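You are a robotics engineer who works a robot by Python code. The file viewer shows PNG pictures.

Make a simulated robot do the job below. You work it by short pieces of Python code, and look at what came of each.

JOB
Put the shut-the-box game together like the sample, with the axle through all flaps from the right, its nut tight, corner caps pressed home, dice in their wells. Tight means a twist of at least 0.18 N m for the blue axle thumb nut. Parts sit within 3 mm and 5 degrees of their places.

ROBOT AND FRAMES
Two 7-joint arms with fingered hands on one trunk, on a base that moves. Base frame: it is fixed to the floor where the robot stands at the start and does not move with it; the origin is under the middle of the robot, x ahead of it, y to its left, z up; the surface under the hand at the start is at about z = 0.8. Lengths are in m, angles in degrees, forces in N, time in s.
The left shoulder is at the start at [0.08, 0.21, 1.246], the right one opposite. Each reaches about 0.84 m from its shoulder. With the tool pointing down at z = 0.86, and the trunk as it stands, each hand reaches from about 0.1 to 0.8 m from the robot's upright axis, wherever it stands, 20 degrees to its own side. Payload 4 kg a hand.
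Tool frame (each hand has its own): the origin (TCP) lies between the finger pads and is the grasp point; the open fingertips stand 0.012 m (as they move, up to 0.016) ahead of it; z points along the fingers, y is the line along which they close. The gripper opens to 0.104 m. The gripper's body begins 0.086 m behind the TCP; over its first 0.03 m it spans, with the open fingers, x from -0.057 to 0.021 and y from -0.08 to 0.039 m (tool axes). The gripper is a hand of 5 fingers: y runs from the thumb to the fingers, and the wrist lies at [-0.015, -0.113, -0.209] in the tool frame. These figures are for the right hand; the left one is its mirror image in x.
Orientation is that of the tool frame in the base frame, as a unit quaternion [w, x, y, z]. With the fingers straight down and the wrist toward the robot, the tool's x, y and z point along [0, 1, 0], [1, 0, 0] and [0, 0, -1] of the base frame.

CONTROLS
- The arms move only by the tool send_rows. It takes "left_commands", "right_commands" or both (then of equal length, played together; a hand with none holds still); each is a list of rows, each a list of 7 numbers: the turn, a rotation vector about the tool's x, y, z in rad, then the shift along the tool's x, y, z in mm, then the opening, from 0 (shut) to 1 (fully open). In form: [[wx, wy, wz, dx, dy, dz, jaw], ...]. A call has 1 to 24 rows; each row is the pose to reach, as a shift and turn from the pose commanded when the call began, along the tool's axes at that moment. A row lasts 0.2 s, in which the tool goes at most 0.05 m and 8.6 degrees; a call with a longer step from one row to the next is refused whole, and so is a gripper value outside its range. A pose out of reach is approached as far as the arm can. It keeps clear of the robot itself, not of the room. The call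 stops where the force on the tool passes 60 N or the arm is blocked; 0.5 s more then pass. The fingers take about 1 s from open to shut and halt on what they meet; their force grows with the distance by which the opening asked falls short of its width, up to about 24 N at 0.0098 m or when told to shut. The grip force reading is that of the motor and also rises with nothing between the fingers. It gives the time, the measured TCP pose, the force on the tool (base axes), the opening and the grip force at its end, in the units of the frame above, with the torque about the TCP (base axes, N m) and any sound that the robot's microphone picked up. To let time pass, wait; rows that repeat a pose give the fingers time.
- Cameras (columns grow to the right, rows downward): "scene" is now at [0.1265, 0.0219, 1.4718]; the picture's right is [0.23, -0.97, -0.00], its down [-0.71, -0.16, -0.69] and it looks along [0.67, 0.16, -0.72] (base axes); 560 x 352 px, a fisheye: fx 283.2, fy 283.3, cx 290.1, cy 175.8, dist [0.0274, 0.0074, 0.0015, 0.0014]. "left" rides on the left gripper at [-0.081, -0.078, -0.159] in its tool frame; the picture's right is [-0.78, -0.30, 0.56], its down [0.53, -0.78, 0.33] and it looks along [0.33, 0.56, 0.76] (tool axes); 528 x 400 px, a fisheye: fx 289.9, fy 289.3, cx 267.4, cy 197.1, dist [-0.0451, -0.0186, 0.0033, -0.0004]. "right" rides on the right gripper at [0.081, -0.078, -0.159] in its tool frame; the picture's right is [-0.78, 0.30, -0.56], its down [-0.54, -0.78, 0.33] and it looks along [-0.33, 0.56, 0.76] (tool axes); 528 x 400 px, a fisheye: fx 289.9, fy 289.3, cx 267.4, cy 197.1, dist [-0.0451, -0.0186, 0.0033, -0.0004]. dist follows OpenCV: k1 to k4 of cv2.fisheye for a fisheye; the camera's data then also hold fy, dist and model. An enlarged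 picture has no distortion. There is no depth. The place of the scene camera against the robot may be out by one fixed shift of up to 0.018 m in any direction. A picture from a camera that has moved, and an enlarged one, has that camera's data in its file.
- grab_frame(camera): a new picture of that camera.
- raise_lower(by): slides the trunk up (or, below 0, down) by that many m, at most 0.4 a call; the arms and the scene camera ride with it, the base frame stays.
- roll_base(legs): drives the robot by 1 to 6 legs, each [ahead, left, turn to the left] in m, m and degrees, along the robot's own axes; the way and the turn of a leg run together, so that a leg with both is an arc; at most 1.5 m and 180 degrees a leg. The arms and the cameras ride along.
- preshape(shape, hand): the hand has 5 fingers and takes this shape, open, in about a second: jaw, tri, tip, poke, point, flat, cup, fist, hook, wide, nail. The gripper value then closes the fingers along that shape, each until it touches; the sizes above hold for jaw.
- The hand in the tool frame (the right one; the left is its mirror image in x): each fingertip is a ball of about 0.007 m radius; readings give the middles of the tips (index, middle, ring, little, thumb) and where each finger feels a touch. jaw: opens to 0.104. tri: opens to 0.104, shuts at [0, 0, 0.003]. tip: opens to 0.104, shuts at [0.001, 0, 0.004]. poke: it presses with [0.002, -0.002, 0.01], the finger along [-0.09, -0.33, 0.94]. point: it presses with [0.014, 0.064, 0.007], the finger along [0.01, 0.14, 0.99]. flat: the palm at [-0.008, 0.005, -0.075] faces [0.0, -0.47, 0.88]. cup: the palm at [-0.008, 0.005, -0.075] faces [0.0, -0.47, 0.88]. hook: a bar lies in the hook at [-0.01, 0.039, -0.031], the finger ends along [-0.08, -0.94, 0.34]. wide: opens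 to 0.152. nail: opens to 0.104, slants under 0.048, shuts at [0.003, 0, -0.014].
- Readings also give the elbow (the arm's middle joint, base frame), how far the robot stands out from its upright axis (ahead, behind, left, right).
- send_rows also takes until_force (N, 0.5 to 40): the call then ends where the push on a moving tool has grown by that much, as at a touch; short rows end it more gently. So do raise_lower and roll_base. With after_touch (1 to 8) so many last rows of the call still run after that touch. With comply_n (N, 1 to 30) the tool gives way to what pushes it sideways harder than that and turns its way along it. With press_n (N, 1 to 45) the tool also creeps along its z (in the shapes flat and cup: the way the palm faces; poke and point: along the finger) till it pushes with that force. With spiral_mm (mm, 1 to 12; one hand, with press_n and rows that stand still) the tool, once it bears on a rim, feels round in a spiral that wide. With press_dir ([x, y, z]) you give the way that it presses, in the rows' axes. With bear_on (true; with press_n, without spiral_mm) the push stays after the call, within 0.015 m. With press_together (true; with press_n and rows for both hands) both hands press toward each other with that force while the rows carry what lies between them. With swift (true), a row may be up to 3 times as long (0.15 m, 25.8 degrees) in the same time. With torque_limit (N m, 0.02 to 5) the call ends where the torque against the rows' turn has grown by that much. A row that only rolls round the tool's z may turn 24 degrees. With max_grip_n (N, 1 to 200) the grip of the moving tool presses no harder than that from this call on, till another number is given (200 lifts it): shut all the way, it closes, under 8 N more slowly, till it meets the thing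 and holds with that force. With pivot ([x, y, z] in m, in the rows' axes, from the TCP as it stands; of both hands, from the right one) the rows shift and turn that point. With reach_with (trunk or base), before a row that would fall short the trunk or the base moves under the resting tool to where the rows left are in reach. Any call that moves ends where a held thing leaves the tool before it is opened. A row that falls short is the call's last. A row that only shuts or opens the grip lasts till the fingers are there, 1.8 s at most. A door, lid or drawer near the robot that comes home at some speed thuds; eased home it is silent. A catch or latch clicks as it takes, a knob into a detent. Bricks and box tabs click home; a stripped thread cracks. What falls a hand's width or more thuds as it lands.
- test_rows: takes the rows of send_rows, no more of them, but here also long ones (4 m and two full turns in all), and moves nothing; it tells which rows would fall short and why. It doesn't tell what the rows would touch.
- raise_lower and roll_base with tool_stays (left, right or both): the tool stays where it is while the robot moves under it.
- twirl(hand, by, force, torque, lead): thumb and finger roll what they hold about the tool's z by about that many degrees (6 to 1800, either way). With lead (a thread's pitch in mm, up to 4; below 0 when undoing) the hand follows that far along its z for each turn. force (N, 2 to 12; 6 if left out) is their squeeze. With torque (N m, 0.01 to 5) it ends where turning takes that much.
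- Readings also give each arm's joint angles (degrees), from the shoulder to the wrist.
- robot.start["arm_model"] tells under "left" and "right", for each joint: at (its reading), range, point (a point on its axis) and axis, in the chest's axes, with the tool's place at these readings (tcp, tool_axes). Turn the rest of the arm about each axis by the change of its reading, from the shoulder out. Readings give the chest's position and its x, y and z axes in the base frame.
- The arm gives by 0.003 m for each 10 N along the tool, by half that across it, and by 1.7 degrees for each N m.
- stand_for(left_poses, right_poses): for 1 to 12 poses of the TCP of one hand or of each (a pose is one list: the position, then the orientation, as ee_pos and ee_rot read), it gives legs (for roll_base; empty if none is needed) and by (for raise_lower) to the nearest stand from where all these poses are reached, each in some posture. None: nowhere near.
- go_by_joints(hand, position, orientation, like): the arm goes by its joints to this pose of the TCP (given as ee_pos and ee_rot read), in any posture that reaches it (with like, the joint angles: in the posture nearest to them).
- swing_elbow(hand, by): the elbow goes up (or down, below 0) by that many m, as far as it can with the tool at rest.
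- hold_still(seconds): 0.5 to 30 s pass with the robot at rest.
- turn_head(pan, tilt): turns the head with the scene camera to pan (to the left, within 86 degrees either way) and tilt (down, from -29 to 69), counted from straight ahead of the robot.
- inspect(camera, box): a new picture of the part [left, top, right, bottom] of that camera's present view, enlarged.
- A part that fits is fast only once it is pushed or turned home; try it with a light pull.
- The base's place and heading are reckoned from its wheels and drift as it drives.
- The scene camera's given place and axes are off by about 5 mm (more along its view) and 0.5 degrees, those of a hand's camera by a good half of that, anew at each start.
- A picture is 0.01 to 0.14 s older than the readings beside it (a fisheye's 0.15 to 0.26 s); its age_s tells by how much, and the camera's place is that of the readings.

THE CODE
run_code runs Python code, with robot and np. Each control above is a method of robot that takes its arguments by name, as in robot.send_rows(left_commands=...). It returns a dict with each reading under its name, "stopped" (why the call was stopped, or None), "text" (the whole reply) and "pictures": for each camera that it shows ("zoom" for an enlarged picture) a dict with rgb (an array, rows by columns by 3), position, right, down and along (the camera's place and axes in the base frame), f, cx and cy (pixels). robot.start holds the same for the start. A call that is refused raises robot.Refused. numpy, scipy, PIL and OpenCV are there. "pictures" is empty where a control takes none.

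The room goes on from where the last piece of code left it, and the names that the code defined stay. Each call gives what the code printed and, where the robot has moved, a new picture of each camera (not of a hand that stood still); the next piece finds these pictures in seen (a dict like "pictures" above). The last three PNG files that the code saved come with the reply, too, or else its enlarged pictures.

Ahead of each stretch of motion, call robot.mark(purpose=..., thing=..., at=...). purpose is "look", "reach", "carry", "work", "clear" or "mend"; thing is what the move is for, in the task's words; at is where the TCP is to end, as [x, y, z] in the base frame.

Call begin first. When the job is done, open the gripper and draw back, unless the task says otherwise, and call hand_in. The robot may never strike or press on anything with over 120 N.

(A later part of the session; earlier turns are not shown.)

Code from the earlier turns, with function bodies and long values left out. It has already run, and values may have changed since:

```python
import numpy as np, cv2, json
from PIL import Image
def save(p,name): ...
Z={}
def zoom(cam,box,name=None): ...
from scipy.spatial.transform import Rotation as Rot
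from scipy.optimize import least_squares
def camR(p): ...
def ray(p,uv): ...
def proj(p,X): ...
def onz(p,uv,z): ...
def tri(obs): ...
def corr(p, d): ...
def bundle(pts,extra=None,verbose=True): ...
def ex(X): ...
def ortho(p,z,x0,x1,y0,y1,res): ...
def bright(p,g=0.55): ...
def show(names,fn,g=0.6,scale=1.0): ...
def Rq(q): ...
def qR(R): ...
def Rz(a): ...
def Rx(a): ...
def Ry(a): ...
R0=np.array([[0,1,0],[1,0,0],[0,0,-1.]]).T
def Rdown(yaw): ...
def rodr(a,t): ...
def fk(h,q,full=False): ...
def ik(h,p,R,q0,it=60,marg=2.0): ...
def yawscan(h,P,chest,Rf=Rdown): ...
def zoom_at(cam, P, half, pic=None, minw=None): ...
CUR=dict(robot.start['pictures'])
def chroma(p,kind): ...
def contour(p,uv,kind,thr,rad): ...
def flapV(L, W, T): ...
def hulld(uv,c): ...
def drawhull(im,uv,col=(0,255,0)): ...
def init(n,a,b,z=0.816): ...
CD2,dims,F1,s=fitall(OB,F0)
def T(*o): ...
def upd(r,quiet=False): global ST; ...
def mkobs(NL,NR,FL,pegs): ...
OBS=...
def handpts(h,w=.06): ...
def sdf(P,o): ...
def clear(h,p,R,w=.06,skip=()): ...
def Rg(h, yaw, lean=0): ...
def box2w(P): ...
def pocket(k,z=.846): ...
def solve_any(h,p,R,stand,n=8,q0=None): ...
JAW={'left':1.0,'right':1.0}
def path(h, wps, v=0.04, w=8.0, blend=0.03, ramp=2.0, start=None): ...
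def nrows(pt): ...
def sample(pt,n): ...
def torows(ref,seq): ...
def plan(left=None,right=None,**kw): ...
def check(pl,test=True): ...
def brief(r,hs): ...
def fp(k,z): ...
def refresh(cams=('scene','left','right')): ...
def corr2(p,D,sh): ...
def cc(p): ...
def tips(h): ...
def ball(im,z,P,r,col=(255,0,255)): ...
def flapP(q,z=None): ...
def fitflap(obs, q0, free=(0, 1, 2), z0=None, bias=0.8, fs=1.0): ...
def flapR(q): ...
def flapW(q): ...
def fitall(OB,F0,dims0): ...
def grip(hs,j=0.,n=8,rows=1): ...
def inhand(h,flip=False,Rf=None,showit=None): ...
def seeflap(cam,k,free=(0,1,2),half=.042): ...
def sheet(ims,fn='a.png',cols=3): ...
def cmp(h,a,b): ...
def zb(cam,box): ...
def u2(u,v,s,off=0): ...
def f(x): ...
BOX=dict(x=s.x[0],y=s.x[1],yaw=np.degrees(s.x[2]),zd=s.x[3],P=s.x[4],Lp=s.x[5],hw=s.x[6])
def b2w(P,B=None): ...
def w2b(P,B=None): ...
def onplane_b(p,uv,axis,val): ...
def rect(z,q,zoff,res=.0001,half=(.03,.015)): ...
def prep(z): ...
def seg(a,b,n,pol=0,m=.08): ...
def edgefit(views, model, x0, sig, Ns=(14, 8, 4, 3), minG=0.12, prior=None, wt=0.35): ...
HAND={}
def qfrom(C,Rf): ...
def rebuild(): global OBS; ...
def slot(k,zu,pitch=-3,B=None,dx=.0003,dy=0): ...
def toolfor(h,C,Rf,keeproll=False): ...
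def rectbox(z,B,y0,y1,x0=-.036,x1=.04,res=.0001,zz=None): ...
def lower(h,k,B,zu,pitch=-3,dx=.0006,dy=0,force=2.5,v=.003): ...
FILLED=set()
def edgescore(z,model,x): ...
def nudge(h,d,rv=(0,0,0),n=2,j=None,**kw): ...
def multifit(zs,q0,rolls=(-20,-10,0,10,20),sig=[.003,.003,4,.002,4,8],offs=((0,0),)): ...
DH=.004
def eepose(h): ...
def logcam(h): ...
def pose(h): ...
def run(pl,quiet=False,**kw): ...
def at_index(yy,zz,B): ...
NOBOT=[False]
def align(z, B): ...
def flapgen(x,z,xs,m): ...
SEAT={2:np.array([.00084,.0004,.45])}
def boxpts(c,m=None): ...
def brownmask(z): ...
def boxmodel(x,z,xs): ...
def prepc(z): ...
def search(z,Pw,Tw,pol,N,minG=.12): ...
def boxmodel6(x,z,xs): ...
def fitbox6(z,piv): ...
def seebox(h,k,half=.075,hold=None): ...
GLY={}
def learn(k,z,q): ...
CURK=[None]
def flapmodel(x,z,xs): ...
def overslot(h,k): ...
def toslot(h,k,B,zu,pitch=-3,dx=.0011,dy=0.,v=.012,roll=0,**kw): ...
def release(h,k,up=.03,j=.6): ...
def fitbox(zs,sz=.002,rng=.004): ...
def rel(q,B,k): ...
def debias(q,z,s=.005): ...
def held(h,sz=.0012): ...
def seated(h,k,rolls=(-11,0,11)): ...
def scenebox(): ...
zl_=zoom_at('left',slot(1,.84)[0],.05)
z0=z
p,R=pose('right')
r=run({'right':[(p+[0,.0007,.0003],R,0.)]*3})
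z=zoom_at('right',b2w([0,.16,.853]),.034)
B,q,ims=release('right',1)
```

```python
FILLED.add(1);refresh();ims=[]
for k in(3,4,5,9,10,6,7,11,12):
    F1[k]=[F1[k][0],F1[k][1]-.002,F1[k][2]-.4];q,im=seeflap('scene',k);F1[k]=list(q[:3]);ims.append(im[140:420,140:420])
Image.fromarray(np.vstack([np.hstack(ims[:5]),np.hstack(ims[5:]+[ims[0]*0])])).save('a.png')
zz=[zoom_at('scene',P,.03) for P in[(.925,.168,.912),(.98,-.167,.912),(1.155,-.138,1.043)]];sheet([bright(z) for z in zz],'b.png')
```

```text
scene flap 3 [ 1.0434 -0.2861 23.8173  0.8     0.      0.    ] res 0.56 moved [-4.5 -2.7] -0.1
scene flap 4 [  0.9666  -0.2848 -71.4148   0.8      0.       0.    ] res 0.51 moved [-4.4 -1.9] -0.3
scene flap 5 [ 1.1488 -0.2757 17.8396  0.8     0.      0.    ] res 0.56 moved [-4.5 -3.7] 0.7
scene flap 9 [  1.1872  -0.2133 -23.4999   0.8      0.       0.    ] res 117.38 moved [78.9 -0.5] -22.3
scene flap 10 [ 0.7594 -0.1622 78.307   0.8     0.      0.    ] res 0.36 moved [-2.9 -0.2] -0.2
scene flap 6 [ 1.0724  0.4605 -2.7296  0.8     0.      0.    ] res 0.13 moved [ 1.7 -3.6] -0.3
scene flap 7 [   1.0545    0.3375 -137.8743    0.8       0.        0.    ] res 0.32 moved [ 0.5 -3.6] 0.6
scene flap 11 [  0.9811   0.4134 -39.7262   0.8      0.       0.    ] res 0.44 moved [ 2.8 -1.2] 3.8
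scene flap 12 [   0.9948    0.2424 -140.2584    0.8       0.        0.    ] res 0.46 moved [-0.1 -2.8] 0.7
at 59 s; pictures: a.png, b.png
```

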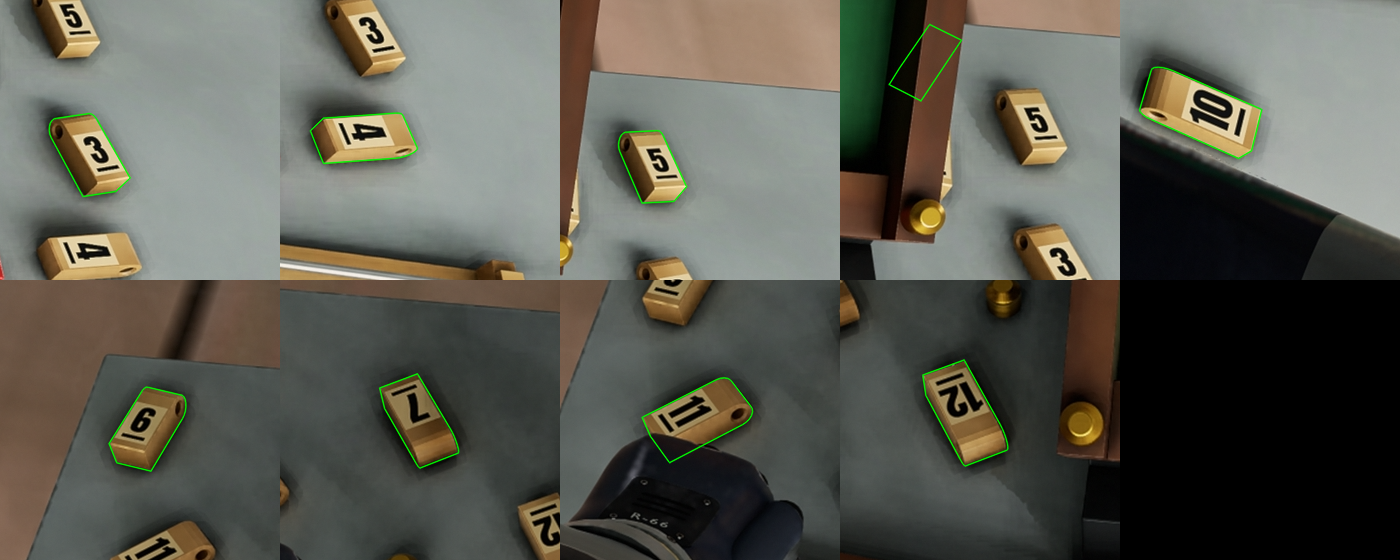

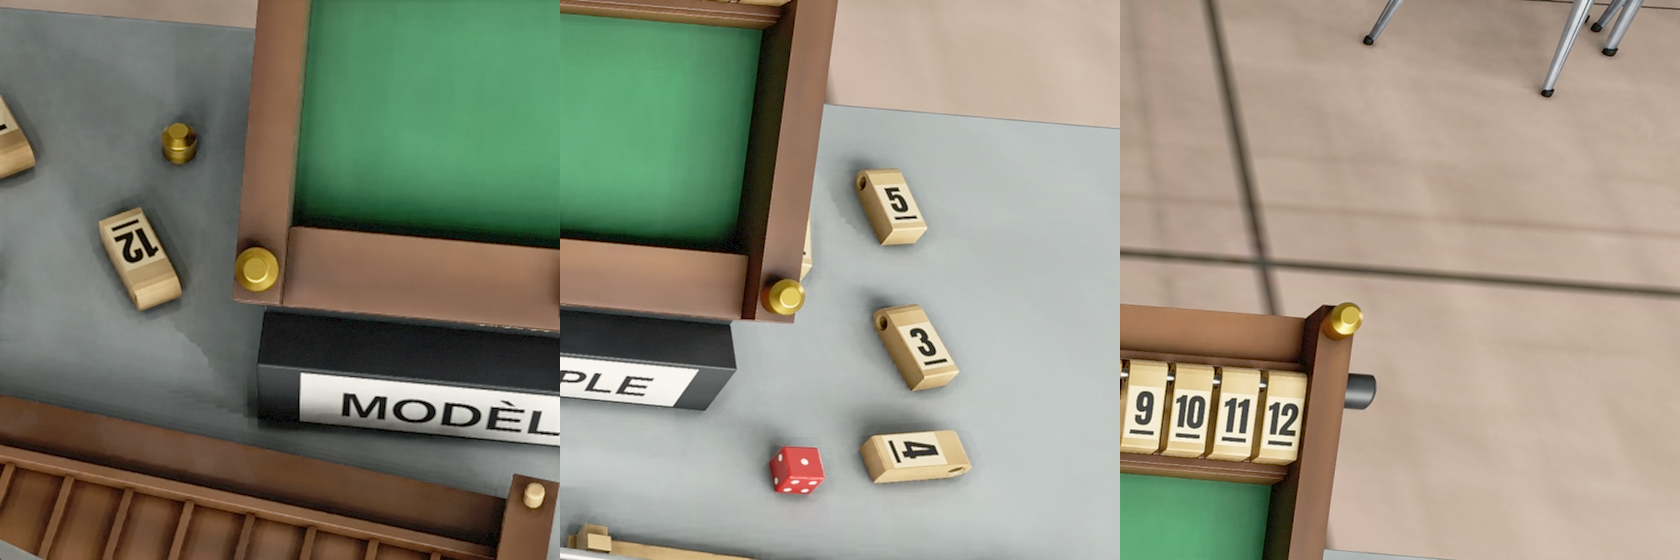

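```python
def o2n(P):
    P=np.array(P,float);c=np.array([1.0,.247,0]);return (P-c)@Rz(-.48).T+c+[-.0001,-.0048,0]
q=init('R3',(252,174),(283,112),.816);F1[9]=[*o2n([q[0],q[1],0])[:2],q[2]-.5];F1[8]=[*o2n([F1[8][0],F1[8][1],0])[:2],F1[8][2]-.5];print(F1[9],F1[8])
def oldobs(n,uv):
    z=cc(Z[n]);z=dict(z);z['position']=o2n(z['position']);z['right'],z['down'],z['along']=(Rz(-.48)@camR(z)).T;return z,uv
NL=tri([(cc(zz[0]),(256,268)),oldobs('R2',(49,85)),oldobs('L1',(154,131))]);NR=tri([(cc(zz[1]),(227,295)),oldobs('R3',(238,100))]);FR=tri([(cc(zz[2]),(227,317)),oldobs('R2',(493,144))]);print(NL,NR,FR)
def rebuild():
    global OBS
    OBS=mkobs(NL[0],NR[0],FR[0]+NL[0]-NR[0],(b2w([-.064,0,0])[:2],BOX['yaw']))
rebuild()
LEAN={3:0,4:10,5:0,9:12,10:0,8:0,6:0,11:0}
def graspR(h,yaw,lean=0,th=2.2): return Rz(yaw)@Ry(th)@R0@Ry(lean if h=='right' else -lean)
def grasp_pose(h,q,lean=0):
    R=graspR(h,q[2],lean);mid=np.r_[q[:2],q[3] if len(q)>3 else .8]+[0,0,.0105]+Rz(q[2])@[.0005,0,0]
    return mid-R@[0,0,.0035],R
for k in(3,4,5,9,10,8):
    p,R=grasp_pose('right',F1[k],LEAN[k]);print(k,p,clear('right',p,R,.066),clear('right',p+[0,0,.045],R,.066))
p,R=grasp_pose('right',F1[3])
pl=plan(right=[(pose('right')[0]+[-.005,-.03,.04],None,None),([.83,-.12,.94],Rg('right',10),.64),(p+[-.04,-.01,.09],R,None),(p+[0,0,.045],R,None)],v=.045,blend=.05);check(pl)
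```

```text
[np.float64(1.1036186998040176), np.float64(-0.21635775199380738), np.float64(-1.2736453126840797)] [np.float64(0.6818006241307881), np.float64(-0.08272113111164472), np.float64(-139.76416459846854)]
(array([0.928 , 0.1657, 0.9118]), [0.2, 0.2, 0.4]) (array([ 0.9778, -0.1711,  0.909 ]), [0.2, 0.2]) (array([ 1.1641, -0.146 ,  1.0366]), [0.7, 0.7])
3 [ 1.044  -0.2859  0.814 ] [(22, 'index', 'table'), (73, 'cam', 'scap')] [(67, 'index', 'table'), (83, 'index', 'sample')]
4 [ 0.9663 -0.2856  0.8139] [(22, 'index', 'table'), (49, 'cam', 'sample')] [(53, 'thumb', 'scap'), (55, 'thumb', 'sample')]
5 [ 1.1494 -0.2755  0.814 ] [(22, 'index', 'table'), (31, 'cam', 'sample')] [(60, 'cam', 'sample'), (67, 'index', 'table')]
9 [ 1.1042 -0.2171  0.8139] [(22, 'index', 'table'), (28, 'cam', 'sample')] [(36, 'thumb', 'sample'), (48, 'tip', 'stand')]
10 [ 0.7595 -0.1615  0.814 ] [(22, 'index', 'table'), (123, 'index', 'wall')] [(67, 'index', 'table'), (131, 'index', 'wall')]
8 [ 0.6813 -0.0831  0.814 ] [(22, 'index', 'table'), (59, 'thumb', 'wall')] [(67, 'index', 'table'), (71, 'thumb', 'wall')]
right rows 20 clearance ((18, 'tip', 'scap'), 14)
   every row is in reach
right fingertips at the last pose, as now bent (base frame): [[1.08, -0.27, 0.851], [1.047, -0.294, 0.904], [1.05, -0.31, 0.912], [1.054, -0.321, 0.918], [1.008, -0.301, 0.854]]
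at 59 s; pictures: scene
```

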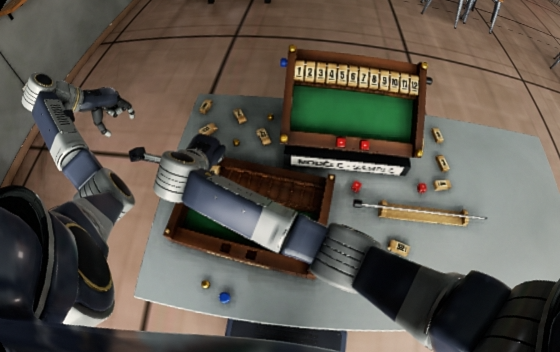

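```python
VIA=np.array([.85,-.19,.92])
def hover(h,k,vias,lean=0,up=.04,j=.64,go=True,test=True):
    p,R=grasp_pose(h,F1[k],lean);robot.mark(purpose='reach',thing='flap %d'%k,at=list(p))
    pl=plan(**{h:vias+[(p+[0,0,up+.025],R,j),(p+[0,0,up],R,j)]},v=.045,blend=.05);check(pl,test)
    if go:run(pl)
    return pl
def lookflap(h,k,lrn=True):
    q,im=seeflap(h,k);z=zoom_at(h,np.r_[q[:2],.812],.04);CURK[0]=k if k in GLY else None
    x,out=edgefit([z],flapmodel,np.r_[q[:3],.8008,0,0],[.003,.003,5,.002,.1,.1],Ns=(8,5,3,3))
    if k not in GLY and lrn:print('glyph',learn(k,z,x))
    CURK[0]=k;x,out=edgefit([z],flapmodel,x,[.003,.003,5,.002,.1,.1],Ns=(4,3,3));x=debias(x,z);print('  flap',k,x,'n',out[0][1]);F1[k]=list(x[:3]);return x,out[0][0]
hover('right',3,[(pose('right')[0]+[-.003,-.04,.03],None,None),(VIA,Rg('right',10),.64),([.98,-.285,.895],Rg('right',22),None)],test=False)
x,im=lookflap('right',3)
Bs,ims=scenebox();sheet([im,ims[0]])
```

```text
right rows 20 clearance ((26, 'tip', 'wall'), 0)
right t 63.6 pos [ 1.0463 -0.2858  0.8516] err [ 2.3  0.  -2.3] [ 0.3 -0.2  0.1] F [0.2, 0.2, 0.6] w 0.067 g 0.1 elbow [ 0.69 -0.21  1.  ] q [ 24  39  10  60  22 -77 -52]
right flap 3 [ 1.0429 -0.2842 24.6182  0.8     0.      0.    ] res 0.91 moved [-0.5  2. ] 0.8
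glyph 50
  flap 3 [ 1.0427 -0.2842 25.0908  0.8004 -0.0518 -0.0584] n 110
scene box [0.8309 0.2043 0.7709 0.8342] [154, 172]
at 64 s; pictures: scene, right, a.png
```

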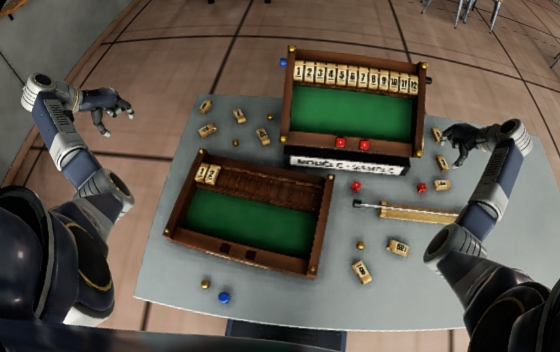

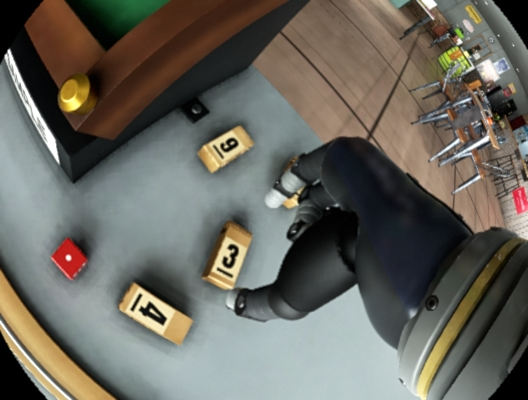

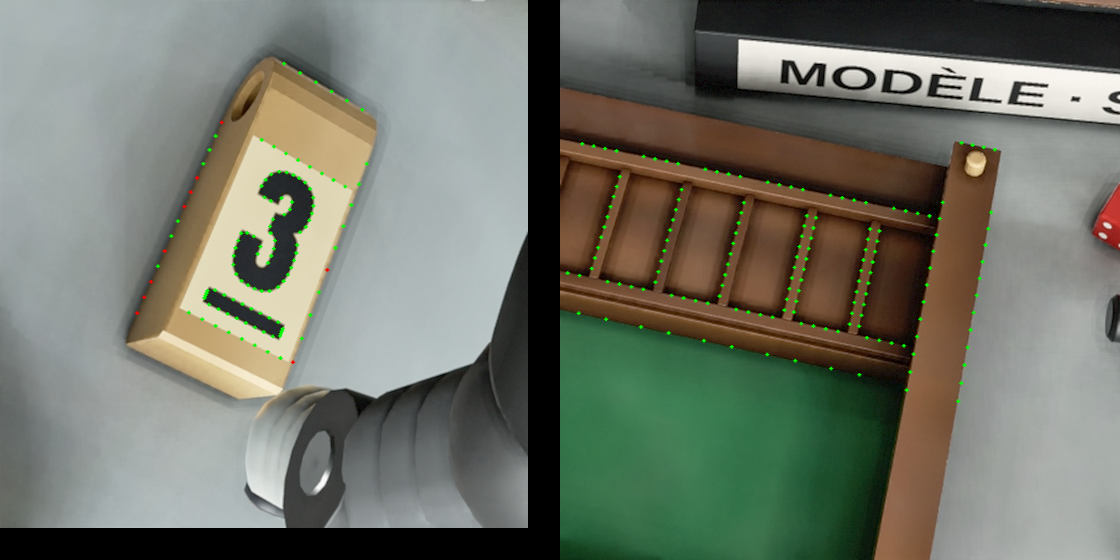

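```python
for k in(4,9):q,im=seeflap('right',k);F1[k]=list(q[:3])
def survey(ks):
    refresh(['scene']);ims=[]
    for k in ks:
        zb_=zoom_at('scene',b2w([0,np.clip((6.5-k-1)*.027,-.1,.1),.837]),.08);B_,o=fitbox([zb_],sz=.0005)
        z=zoom_at('scene',slot(k,.832)[0],.03);CURK[0]=k;NOBOT[0]=True;C=slot(k,.83,B=B_)[0]
        n,q,out=multifit([z],[C[0],C[1],B_['yaw'],B_['zd']-DH+.0003,0,0],rolls=(0,),sig=[.001,.001,1,1e-5,.01,.01]);
        n2,q2,o2=multifit([z],[C[0],C[1],B_['yaw'],B_['zd']-DH+.001,0,0],rolls=(-11,0,11),sig=[.001,.001,1,.002,3,6]);NOBOT[0]=False
        c=rel(q,B_,k);SEAT[k]=np.array([c[0]/1000,c[1]/1000,q[2]-B_['yaw']]);print('seat',k,np.round(c,2),round(q[2]-B_['yaw'],2),'n',n,'| free',np.round(rel(q2,B_,k),1),np.round(q2[4:],1),n2);ims.append(out[0][0][140:420,140:420])
    return ims
survey([1,2])
def pick(h,k,x,lean=0,n=8):
    p,R=grasp_pose(h,x,lean);run(plan(**{h:[(p+[0,0,.012],R,.62),(p,R,.6)]},v=.018,blend=.006,ramp=1.5))
    for it in range(2):
        CURK[0]=k;z=zoom_at(h,np.r_[x[:2],.812],.045);nn,x,out=multifit([z],np.r_[x[:3],.8012,0,0],rolls=(0,),sig=[.003,.003,3,.002,.1,.1],offs=((0,0),(.002,0),(-.002,0),(0,.002),(0,-.002)));x=debias(x,z)
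        p,R=grasp_pose(h,x,lean);p0,R_=pose(h);e=(p0-p)@Rz(x[2])*1000;print('  hand off the grasp mm',np.round(e,1),'n',nn)
        if abs(e[0])<2.2 and abs(e[1])<1.8 and -1.2<e[2]<1.0:break
        run(plan(**{h:[(p,R,None)]},v=.01,ramp=1))
    r=grip([h],n=n);refresh([h]);p,R=pose(h);HAND[h]=(R.T@(np.r_[x[:2],x[3]+.008]-p),R.T@Rz(x[2]));q,im=held(h);return im
im=pick('right',3,x);sheet(im)
```

```text
right flap 4 [  0.9659  -0.2825 -71.2402   0.8      0.       0.    ] res 0.53 moved [-0.7  2.3] 0.2
right flap 9 [ 1.1061 -0.2115  0.9606  0.8     0.      0.    ] res 0.37 moved [2.5 4.9] 2.2
seat 1 [0.98 0.29 0.3 ] 0.09 n 90 | free [ 0.6 -0.3  1.2] [-0.4 -1.6] 90
seat 2 [0.91 0.35 0.3 ] 0.39 n 113 | free [ 0.6 -0.2  1.1] [-0.3 -1.3] 113
right t 65.3 pos [ 1.0425 -0.2834  0.8136] err [-0.8  0.6 -0.8] [-0.3 -0.3  0.1] F [-0.8, -1.2, 1.6] w 0.0632 g 0.1 elbow [ 0.68 -0.2   0.99] q [ 24  37  10  56  23 -71 -56]
  hand off the grasp mm [ 0.5  0.8 -0.8] n 108
right t 66.6 pos [1.0418, -0.282, 0.8137] F [0.9, 0.2, 2.1] w 0.048 g 8.2 elbow [0.6833, -0.2033, 0.9939] q [24.1, 36.9, 9.5, 56.0, 22.7, -71.2, -56.0]
{'left_mean force': [0.15, -0.12, -0.07], 'right_mean force': [0.7, -0.01, 2.65], 'right_touch': [[-0.0002, 0.0278, 0.0065], None, None, None, [0.0003, -0.0261, 0.0029]], "right joints allow a turn about the tool's z of": [140.0, -40.0]}
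  tips [[0.0003, 0.0314, 0.003], [-0.0001, -0.0324, 0.0034]]
right held [ 1.0429 -0.2832 26.0413  0.8013  0.4014  1.7905] in tool [-0.6  0.2  4.5] n 113
at 67 s; pictures: scene, right, a.png
```

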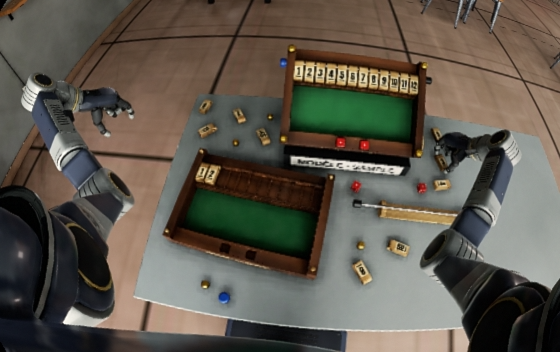

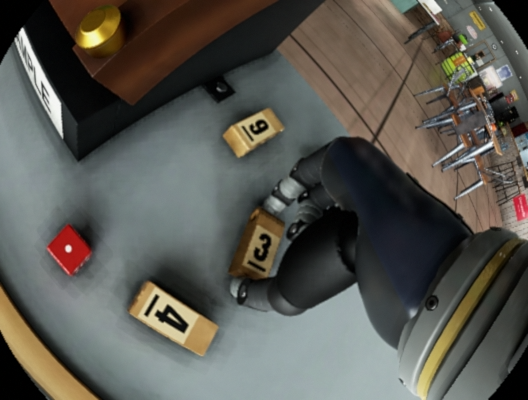

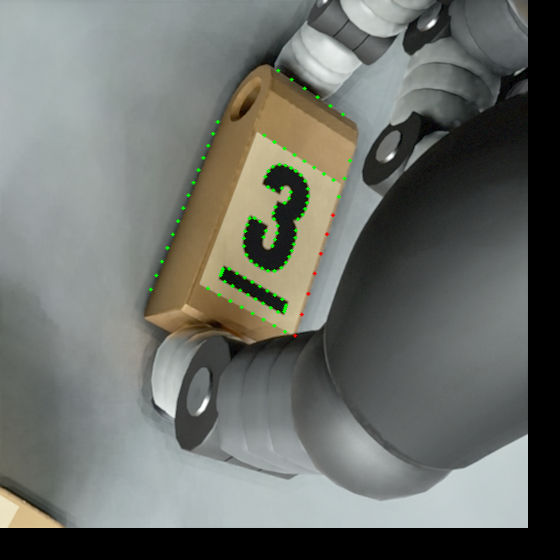

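```python
def grasp_pose(h,q,lean=0):
    R=graspR(h,q[2],lean);mid=np.r_[q[:2],q[3] if len(q)>3 else .8]+[0,0,.0110]+Rz(q[2])@[.0005,0,0]
    return mid-R@[0,0,.0035],R
def landmarks():
    P=[];T_=[]
    for k in FILLED:
        if k in SEAT and k in GLY:
            G,TG=GLY[k];E=seg((-.01855,-.007,.008),(-.01855,.007,.008),4,-1,.15)+seg((-.01621,.007,.008),(-.01621,-.007,.008),4,-1,.15)
            G=np.vstack([G[::2],[e[0] for e in E]])*[1.005,1.005,1];TG=np.vstack([TG[::2],[-e[1] for e in E]]);s=SEAT[k]
            P.append(G@Rz(s[2]).T+[s[0],(6.5-k)*.027+s[1],.008-DH+.0003]);T_.append(TG@Rz(s[2]).T)
    return (np.vstack(P),np.vstack(T_)) if P else (np.zeros((0,3)),np.zeros((0,3)))
def creammask(z):
    if 'cm' not in z:
        a=cv2.GaussianBlur(np.asarray(z['rgb']).astype(np.float32),(0,0),1.);R,G,B_=a[...,0],a[...,1],a[...,2]
        m=((R-B_)/(R+B_+8)>.07)&((R-G)/(R+G+8)<.09)&(R>50)&(R>=G);z['cm']=cv2.dilate(cv2.erode(m.astype(np.uint8),np.ones((3,3),np.uint8)),np.ones((13,13),np.uint8))
    return z['cm']
USELM=[True]
def boxmodel6(x,z,xs):
    P,T_,pol=boxmodel(x[:4],z,xs[:4]);c=z.get('piv',np.array([BOX['x'],BOX['y'],BOX['zd']]))
    if USELM[0]:
        if z.get('_k2')!=tuple(xs):
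            L_,TL=landmarks();Bs=dict(BOX,x=xs[0],y=xs[1],yaw=xs[2]);uv=proj(cc(z),b2w(L_+[0,0,xs[3]],Bs));H,W=z['rgb'].shape[:2];m=(uv>0).all(1)&(uv[:,0]<W-1)&(uv[:,1]<H-1)
            iu=np.clip(uv,0,[W-1,H-1]).astype(int);m&=creammask(z)[iu[:,1],iu[:,0]]>0
            if z.get('hold') is not None and len(uv):m&=hulld(proj(cc(z),flapW(np.array(z['hold']))),uv)>4
            z['_k2']=tuple(xs);z['_l']=(L_[m],TL[m])
        L_,TL=z['_l'];P=np.vstack([P,b2w(L_+[0,0,x[3]],dict(BOX,x=x[0],y=x[1],yaw=x[2]))]);T_=np.vstack([T_,TL@Rz(x[2]).T]);pol=np.r_[pol,-np.ones(len(L_))]
    return (P-c)@Rot.from_rotvec([x[4],x[5],0]).as_matrix().T+c,T_,pol
def seebox(h,k,half=.085,hold=None):
    sd=np.sign((CUR[h]['position']-b2w([0,(6.5-k)*BOX['P'],0]))@Rz(BOX['yaw'])[:,1])
    z=zoom_at(h,b2w([-.005,(6.5-k+sd*.2)*BOX['P'],.837]),half);z['hold']=None if hold is None else tuple(hold)
    B,out,tl=fitbox6(z,b2w([0,(6.5-k)*BOX['P'],.836]));print(h,'box',np.array([B[k_] for k_ in('x','y','yaw','zd')]),np.round(tl,2),'n',out[0][1]);return B,out[0][0]
LAST={}
def overslot(h,k):
    CURK[0]=k;refresh([h]);q,i1=held(h);B,i2=seebox(h,k,hold=q);c=w2b([q[0],q[1],q[3]],B)-[0,(6.5-k)*B['P'],B['zd']];yw=(q[2]-B['yaw']+180)%360-180
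    print('   flap vs pocket mm',np.round(c*1000,2),'yaw',round(yw,2),'pitch',round(q[4],1),'roll',round(q[5],1));LAST.update(c=c*1000,yaw=yw,pitch=q[4],roll=q[5])
    return B,i1+[i2]
def carry(h,k,vias,dy=0.,test=False,zu=.0075):
    C,Rf=slot(k,.835+zu,-5,dx=.0002,dy=dy);p,R=toolfor(h,C,Rf);robot.mark(purpose='carry',thing='flap %d'%k,at=list(p-[0,0,.008]))
    vias=[(a,(R if isinstance(b,str) else b),c) for a,b,c in vias]
    pl=plan(**{h:[(pose(h)[0]+[0,0,.045],None,None)]+vias+[(p+[0,0,.055],R,None),(p,R,None)]},v=.042,blend=.035,ramp=2.5);check(pl,test);return run(pl)
r=carry('right',3,[([.97,-.28,.90],Rg('right',20),None),(VIA,Rg('right',8),None)],dy=-.0005)
B,ims=overslot('right',3);sheet(ims)
```

```text
right rows 22 clearance ((32, 'thumb', 'table'), 0)
right t 72.2 pos [0.8316 0.297  0.8587] err [ 2.3 -2.6  3.7] [0.1 0.4 0. ] F [0.1, 0.3, 0.3] w 0.0463 g 8.0 elbow [ 0.65 -0.    1.02] q [-49  44 -29  55 -20 -88  76]
right held [ 0.8319  0.2966 -0.1582  0.8453 -3.7626 -0.9834] in tool [-0.2  0.   5.4] n 116
right box [0.8319 0.2032 0.7426 0.8359] [-0.06 -0.  ] n 129
   flap vs pocket mm [ 1.23 -1.09  9.33] yaw -0.9 pitch -3.8 roll -1.0
at 72 s; pictures: scene, right, a.png
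```

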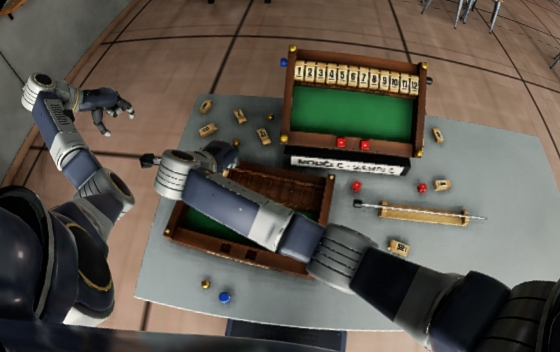

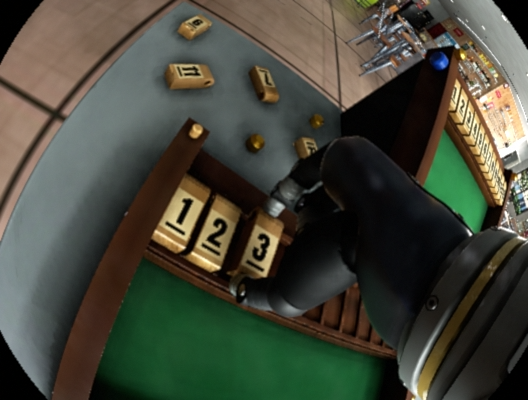

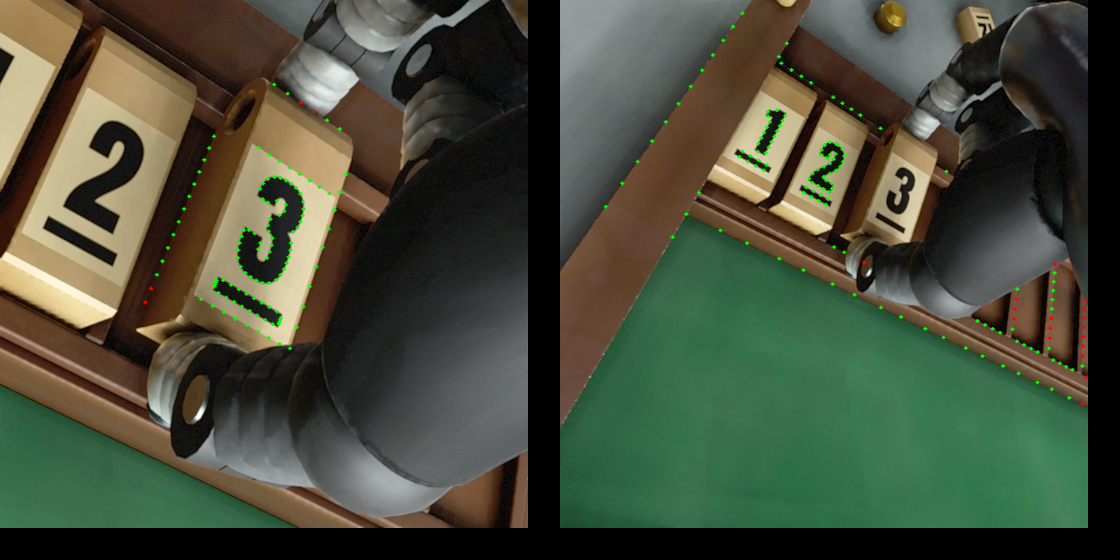

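```python
qh=qfrom(pose('right')[0]+pose('right')[1]@HAND['right'][0],pose('right')[1]@HAND['right'][1])
for lm,half in[(True,.085),(False,.085),(False,.12),(True,.12)]:
    USELM[0]=lm;B_,im=seebox('right',3,half,hold=qh);print(lm,half,np.round(rel(qh,B_,3)-[0,0,4],2))
    if not lm and half>.1:B0=B_;im0=im
USELM[0]=True
for k in(1,2):
    z=zoom_at('right',slot(k,.832)[0],.04);CURK[0]=k;NOBOT[0]=True;C=slot(k,.83,B=B0)[0]
    n,q,out=multifit([z],[C[0],C[1],B0['yaw'],B0['zd']-DH+.001,0,0],rolls=(0,),sig=[.002,.002,1,.003,.01,.01]);NOBOT[0]=False
    print(k,n,rel(q,B0,k),rel(debias(q,z),B0,k),'ray',(lambda d:d[:2]/d[2])(w2b(z['position'])-w2b(C)-[0,0,.008]))
print(SEAT)
sheet([im0,im])
```

```text
right box [0.8319 0.2032 0.7462 0.8359] [-0.06 -0.  ] n 129
True 0.085 [ 1.24 -1.09  9.31]
right box [0.8318 0.2032 0.7693 0.8362] [0.03 0.01] n 66
False 0.085 [ 1.33 -1.08  9.02]
right box [0.8318 0.2032 0.7976 0.8363] [-0.09 -0.01] n 87
False 0.12 [ 1.41 -1.11  8.98]
right box [0.8318 0.2032 0.7709 0.8361] [-0.13  0.01] n 147
True 0.12 [ 1.3  -1.15  9.18]
1 90 [0.709  0.3324 0.6457] [ 1.1506  0.1822 -0.1669] ray [-0.5112  0.1995]
2 113 [0.704  0.4891 0.5759] [ 1.1456  0.2047 -0.237 ] ray [-0.5114  0.3636]
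{2: array([0.0009, 0.0004, 0.391 ]), 1: array([0.001 , 0.0003, 0.0859])}
at 72 s; pictures: a.png
```

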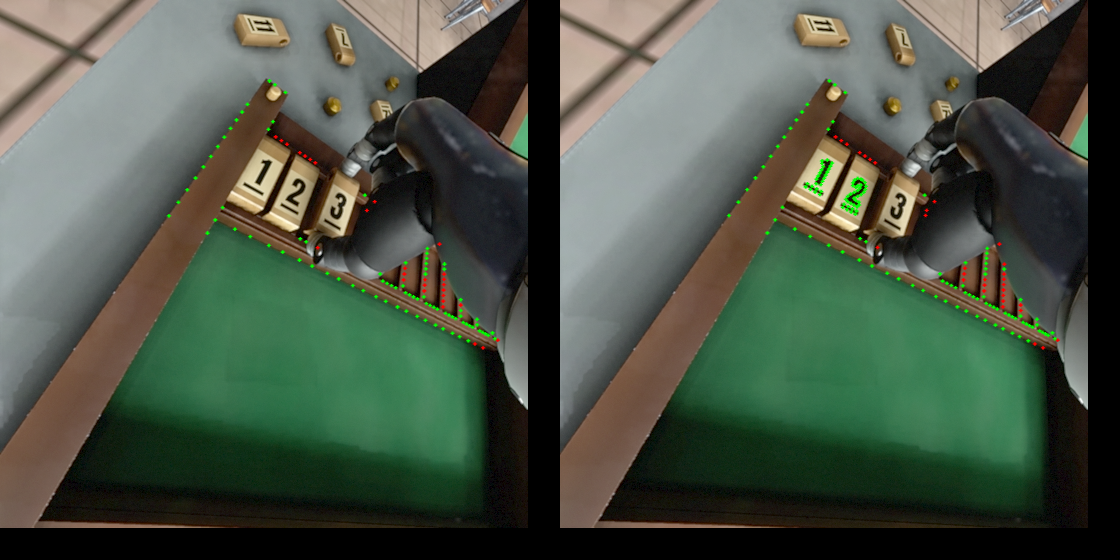

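```python
DX=.0005
r=toslot('right',3,B,.0038,pitch=-5,dx=DX,v=.005)
B,ims=overslot('right',3)
```

```text
right t 73.3 pos [0.8294 0.2989 0.8537] err [-1.3  0.9  0.5] [ 0.1 -0.3 -0. ] F [-0.2, 0.1, 0.5] w 0.0461 g 8.0 elbow [ 0.64 -0.01  1.01] q [-49  42 -30  56 -21 -86  78]
right held [ 0.8298  0.2986  0.7756  0.8402 -5.2763 -0.0455] in tool [-0.2  0.   5.5] n 117
right box [0.8302 0.2046 0.84   0.8356] [-0.07  0.01] n 132
   flap vs pocket mm [ 0.99 -0.52  4.51] yaw -0.06 pitch -5.3 roll -0.0
at 73 s; pictures: scene, right, 379_zoom.png, 380_zoom.png
```

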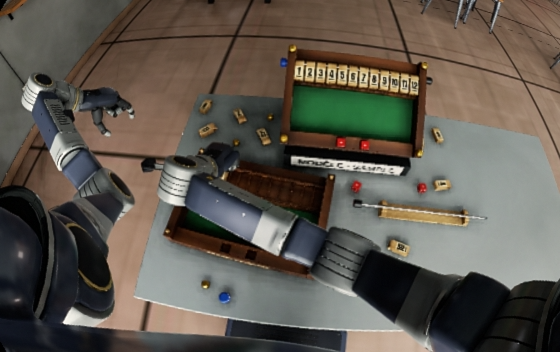

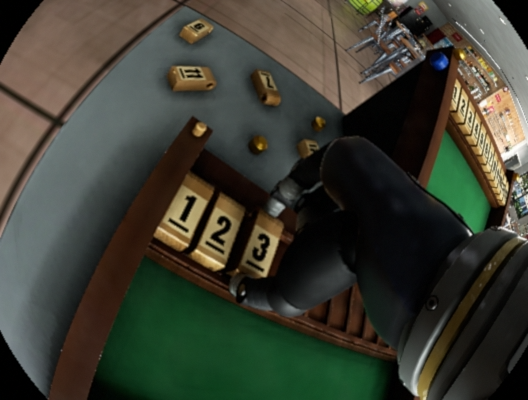

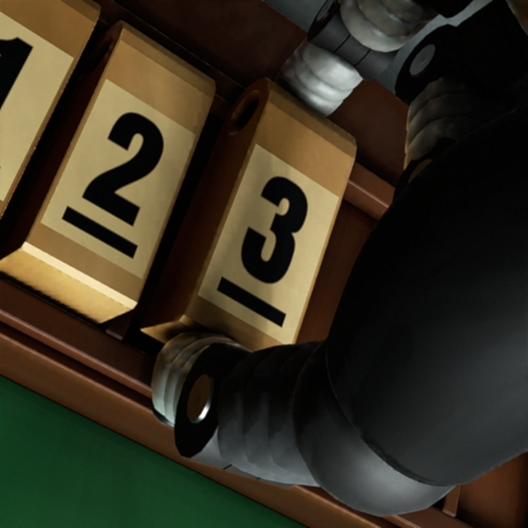

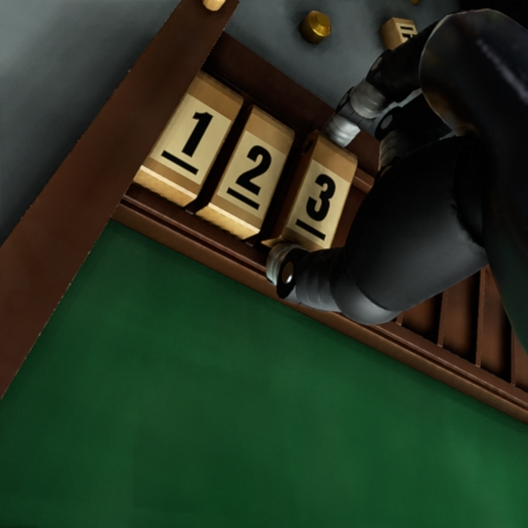

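```python
def sink(h,k,B,zu=-.0003,dy=0.):
    C,Rf=slot(k,B['zd']+zu,-5,B,DX,dy);p,R=toolfor(h,C,Rf);p0,_=pose(h);j=JAW[h]
    zs=np.linspace(p0[2],p[2],5)[[0,1,3,4]] ;zs[0]-=.0003
    return run({h:[(np.r_[p[:2],z_],R,j) for z_ in zs]})
r=sink('right',3,B)
B,ims=overslot('right',3);sheet(ims)
```

```text
right t 74.3 pos [0.8294 0.3001 0.8478] err [ 0.5  0.7 -1.1] [-0.2  0.2 -0.1] F [0.9, -0.5, -0.1] w 0.0465 g 7.9 elbow [ 0.64 -0.01  1.01] q [-49  42 -29  56 -21 -85  78]
right held [ 0.8297  0.2998  0.9443  0.8343 -5.0094  0.1917] in tool [-0.3 -0.   5.5] n 110
right box [0.8317 0.2058 0.8316 0.8339] [-0.07 -0.02] n 132
   flap vs pocket mm [-0.65 -0.52  0.39] yaw 0.11 pitch -5.0 roll 0.2
at 74 s; pictures: scene, right, a.png
```

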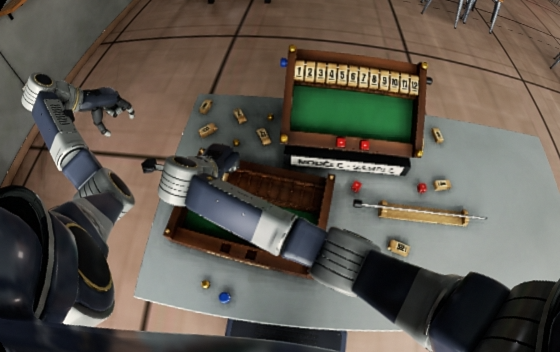

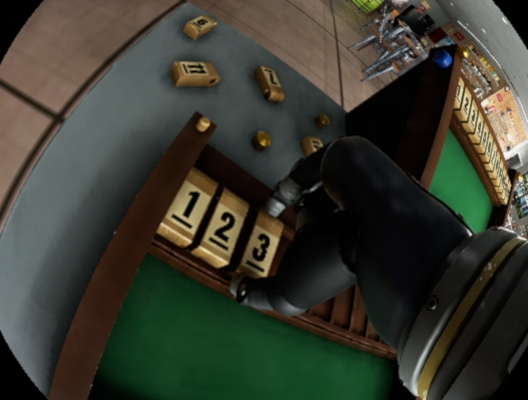

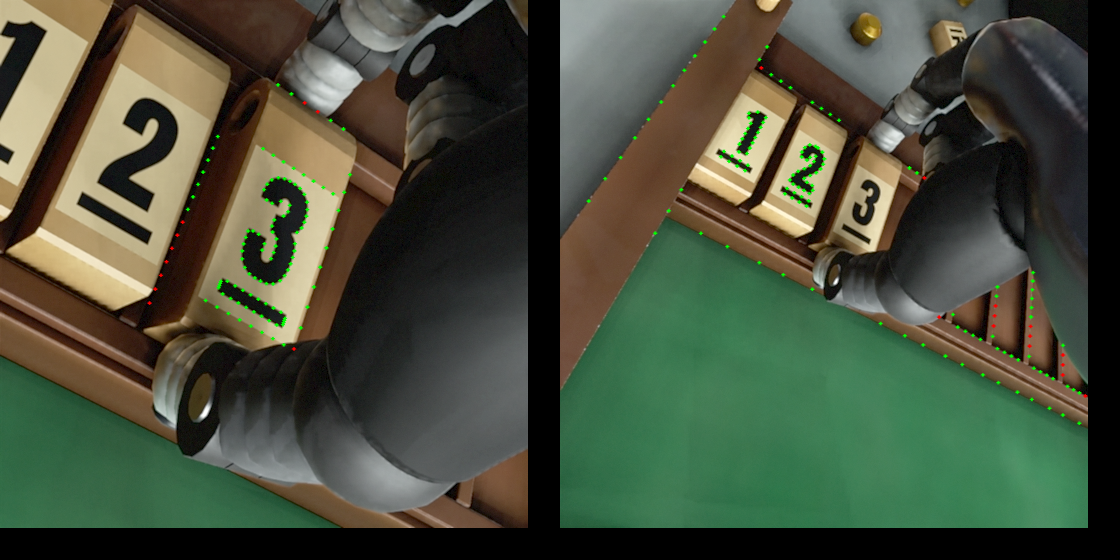

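```python
r=nudge('right',[.0008,.0006,-.001],n=2)
B,ims=overslot('right',3)
if abs(LAST['roll'])<2.5 and LAST['c'][2]<.6 and abs(LAST['c'][1])<.6:
    B,q,ims=release('right',3)
sheet(ims)
```

```text
right t 75.0 pos [0.8279 0.3003 0.847 ] err [-2.3 -0.4  0.2] [ 0.1  0.1 -0.2] F [-0.6, 0.9, 1.6] w 0.0463 g 7.8 elbow [ 0.64 -0.01  1.01] q [-49  42 -29  55 -21 -85  78]
right held [ 0.8281  0.3002  1.3186  0.8344 -4.2862  1.4134] in tool [-0.  -0.1  4.6] n 113
right box [0.83   0.2057 0.6394 0.8344] [-0.01  0.02] n 131
   flap vs pocket mm [-0.85  0.03 -0.03] yaw 0.68 pitch -4.3 roll 1.4
right t 76.9 pos [0.8295 0.3014 0.8756] err [ 1.6  1.1 -1.3] [-0.1 -0.1  0.1] F [-0.1, 0.2, 0.2] w 0.0613 g 0.0 elbow [ 0.65 -0.    1.02] q [-49  44 -29  59 -21 -89  75]
right box [0.8313 0.2063 0.7093 0.8355] [-0.08 -0.03] n 135
   flap 3 off its seat mm [-0.07 -0.5   0.26] yaw -0.2 pitch 0.1 roll -0.3 n 106
at 77 s; pictures: scene, right, a.png
```

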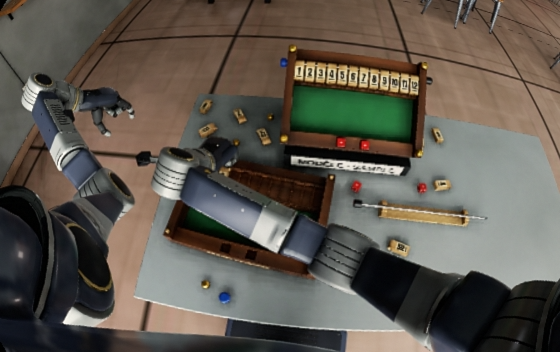

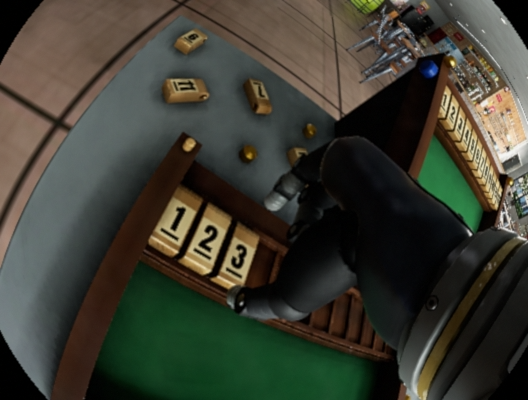

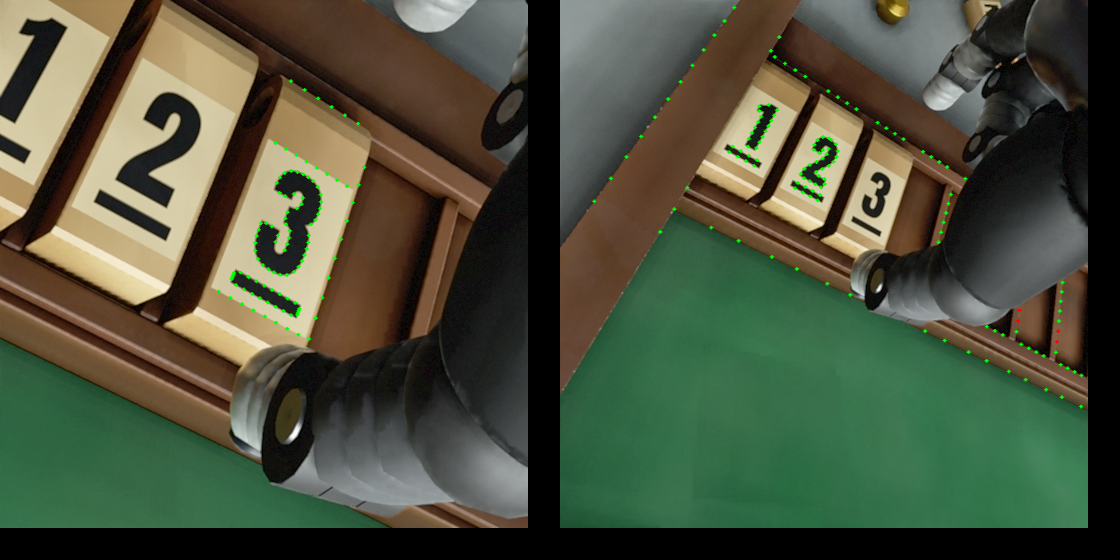

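```python
FILLED.add(3)
pl=hover('right',4,[(pose('right')[0]+[-.003,-.04,.03],None,None),([.82,-.17,.92],Rg('right',-35,5),.64),([.92,-.285,.895],Rg('right',-65,10),None)],lean=10,go=False)
```

```text
right rows 18 clearance ((45, 'tip', 'peg'), 6)
   every row is in reach
right fingertips at the last pose, as now bent (base frame): [[0.979, -0.318, 0.848], [0.95, -0.287, 0.9], [0.933, -0.291, 0.906], [0.92, -0.294, 0.91], [0.954, -0.245, 0.853]]
at 77 s; pictures: scene
```

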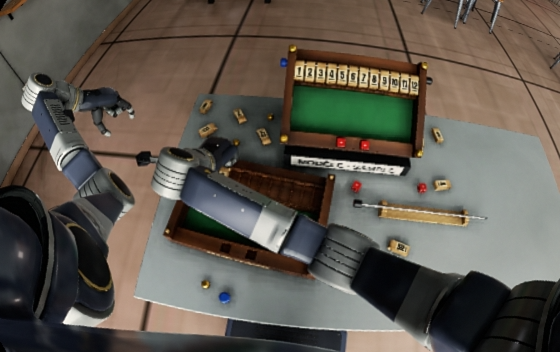

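```python
run(pl);x,im=lookflap('right',4);ims=survey([3])
def cubeV(s): return np.array([(a,b,c) for a in(-s/2,s/2) for b in(-s/2,s/2) for c in(0,s)])
def seedie(zs,q0,s=None,z0=.8):
    obs=[(z,contour(z,proj(cc(z),[q0[0],q0[1],z0+.009]),'red',.3,200)) for z in zs]
    def V(x): return cubeV(s or x[3]/1000)@Rz(x[2]).T+[x[0]/1000,x[1]/1000,z0]
    f=lambda x:np.concatenate([hulld(proj(cc(z),V(x)),c) for z,c in obs])
    best=min((least_squares(f,[q0[0]*1000,q0[1]*1000,q0[2]+d,18.],loss='soft_l1') for d in(0,-25,25)),key=lambda s_:s_.cost);x=best.x;ims=[]
    for z,c in obs:im=np.asarray(z['rgb']).copy();drawhull(im,proj(cc(z),V(x)));ims.append(im)
    print('die',np.round(x,1),'res',round(float(np.median(np.abs(best.fun))),2));return np.array([x[0]/1000,x[1]/1000,x[2]]),ims
D2,i2=seedie([zoom_at('right',[.95,-.22,.81],.03)],[.95,-.22,0])
p,R=grasp_pose('right',x,10);print('thumb to die',np.linalg.norm((p+R@[0,-.038,.003])[:2]-D2[:2]))
sheet([im]+i2)
```

```text
right t 81.2 pos [ 0.9652 -0.2846  0.8543] err [-0.4 -1.3 -0.2] [0.2 0.2 0.2] F [-0.4, 0.0, -0.3] w 0.0656 g 0.0 elbow [ 0.6  -0.16  0.96] q [  7  19   8  88 -28 -82  63]
right flap 4 [  0.9647  -0.2822 -71.2923   0.8      0.       0.    ] res 0.82 moved [-1.2  0.3] -0.1
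glyph 56
  flap 4 [  0.9646  -0.2824 -71.1955   0.8     -0.014   -0.0717] n 126
seat 3 [ 0.14 -0.22  0.3 ] 0.16 n 106 | free [ 0.3 -0.4  0.2] [-0.4 -1.6] 106
die [ 938.  -215.2   10.1   19. ] res 2.54
thumb to die 0.03490487333741619
at 81 s; pictures: scene, right, a.png
```

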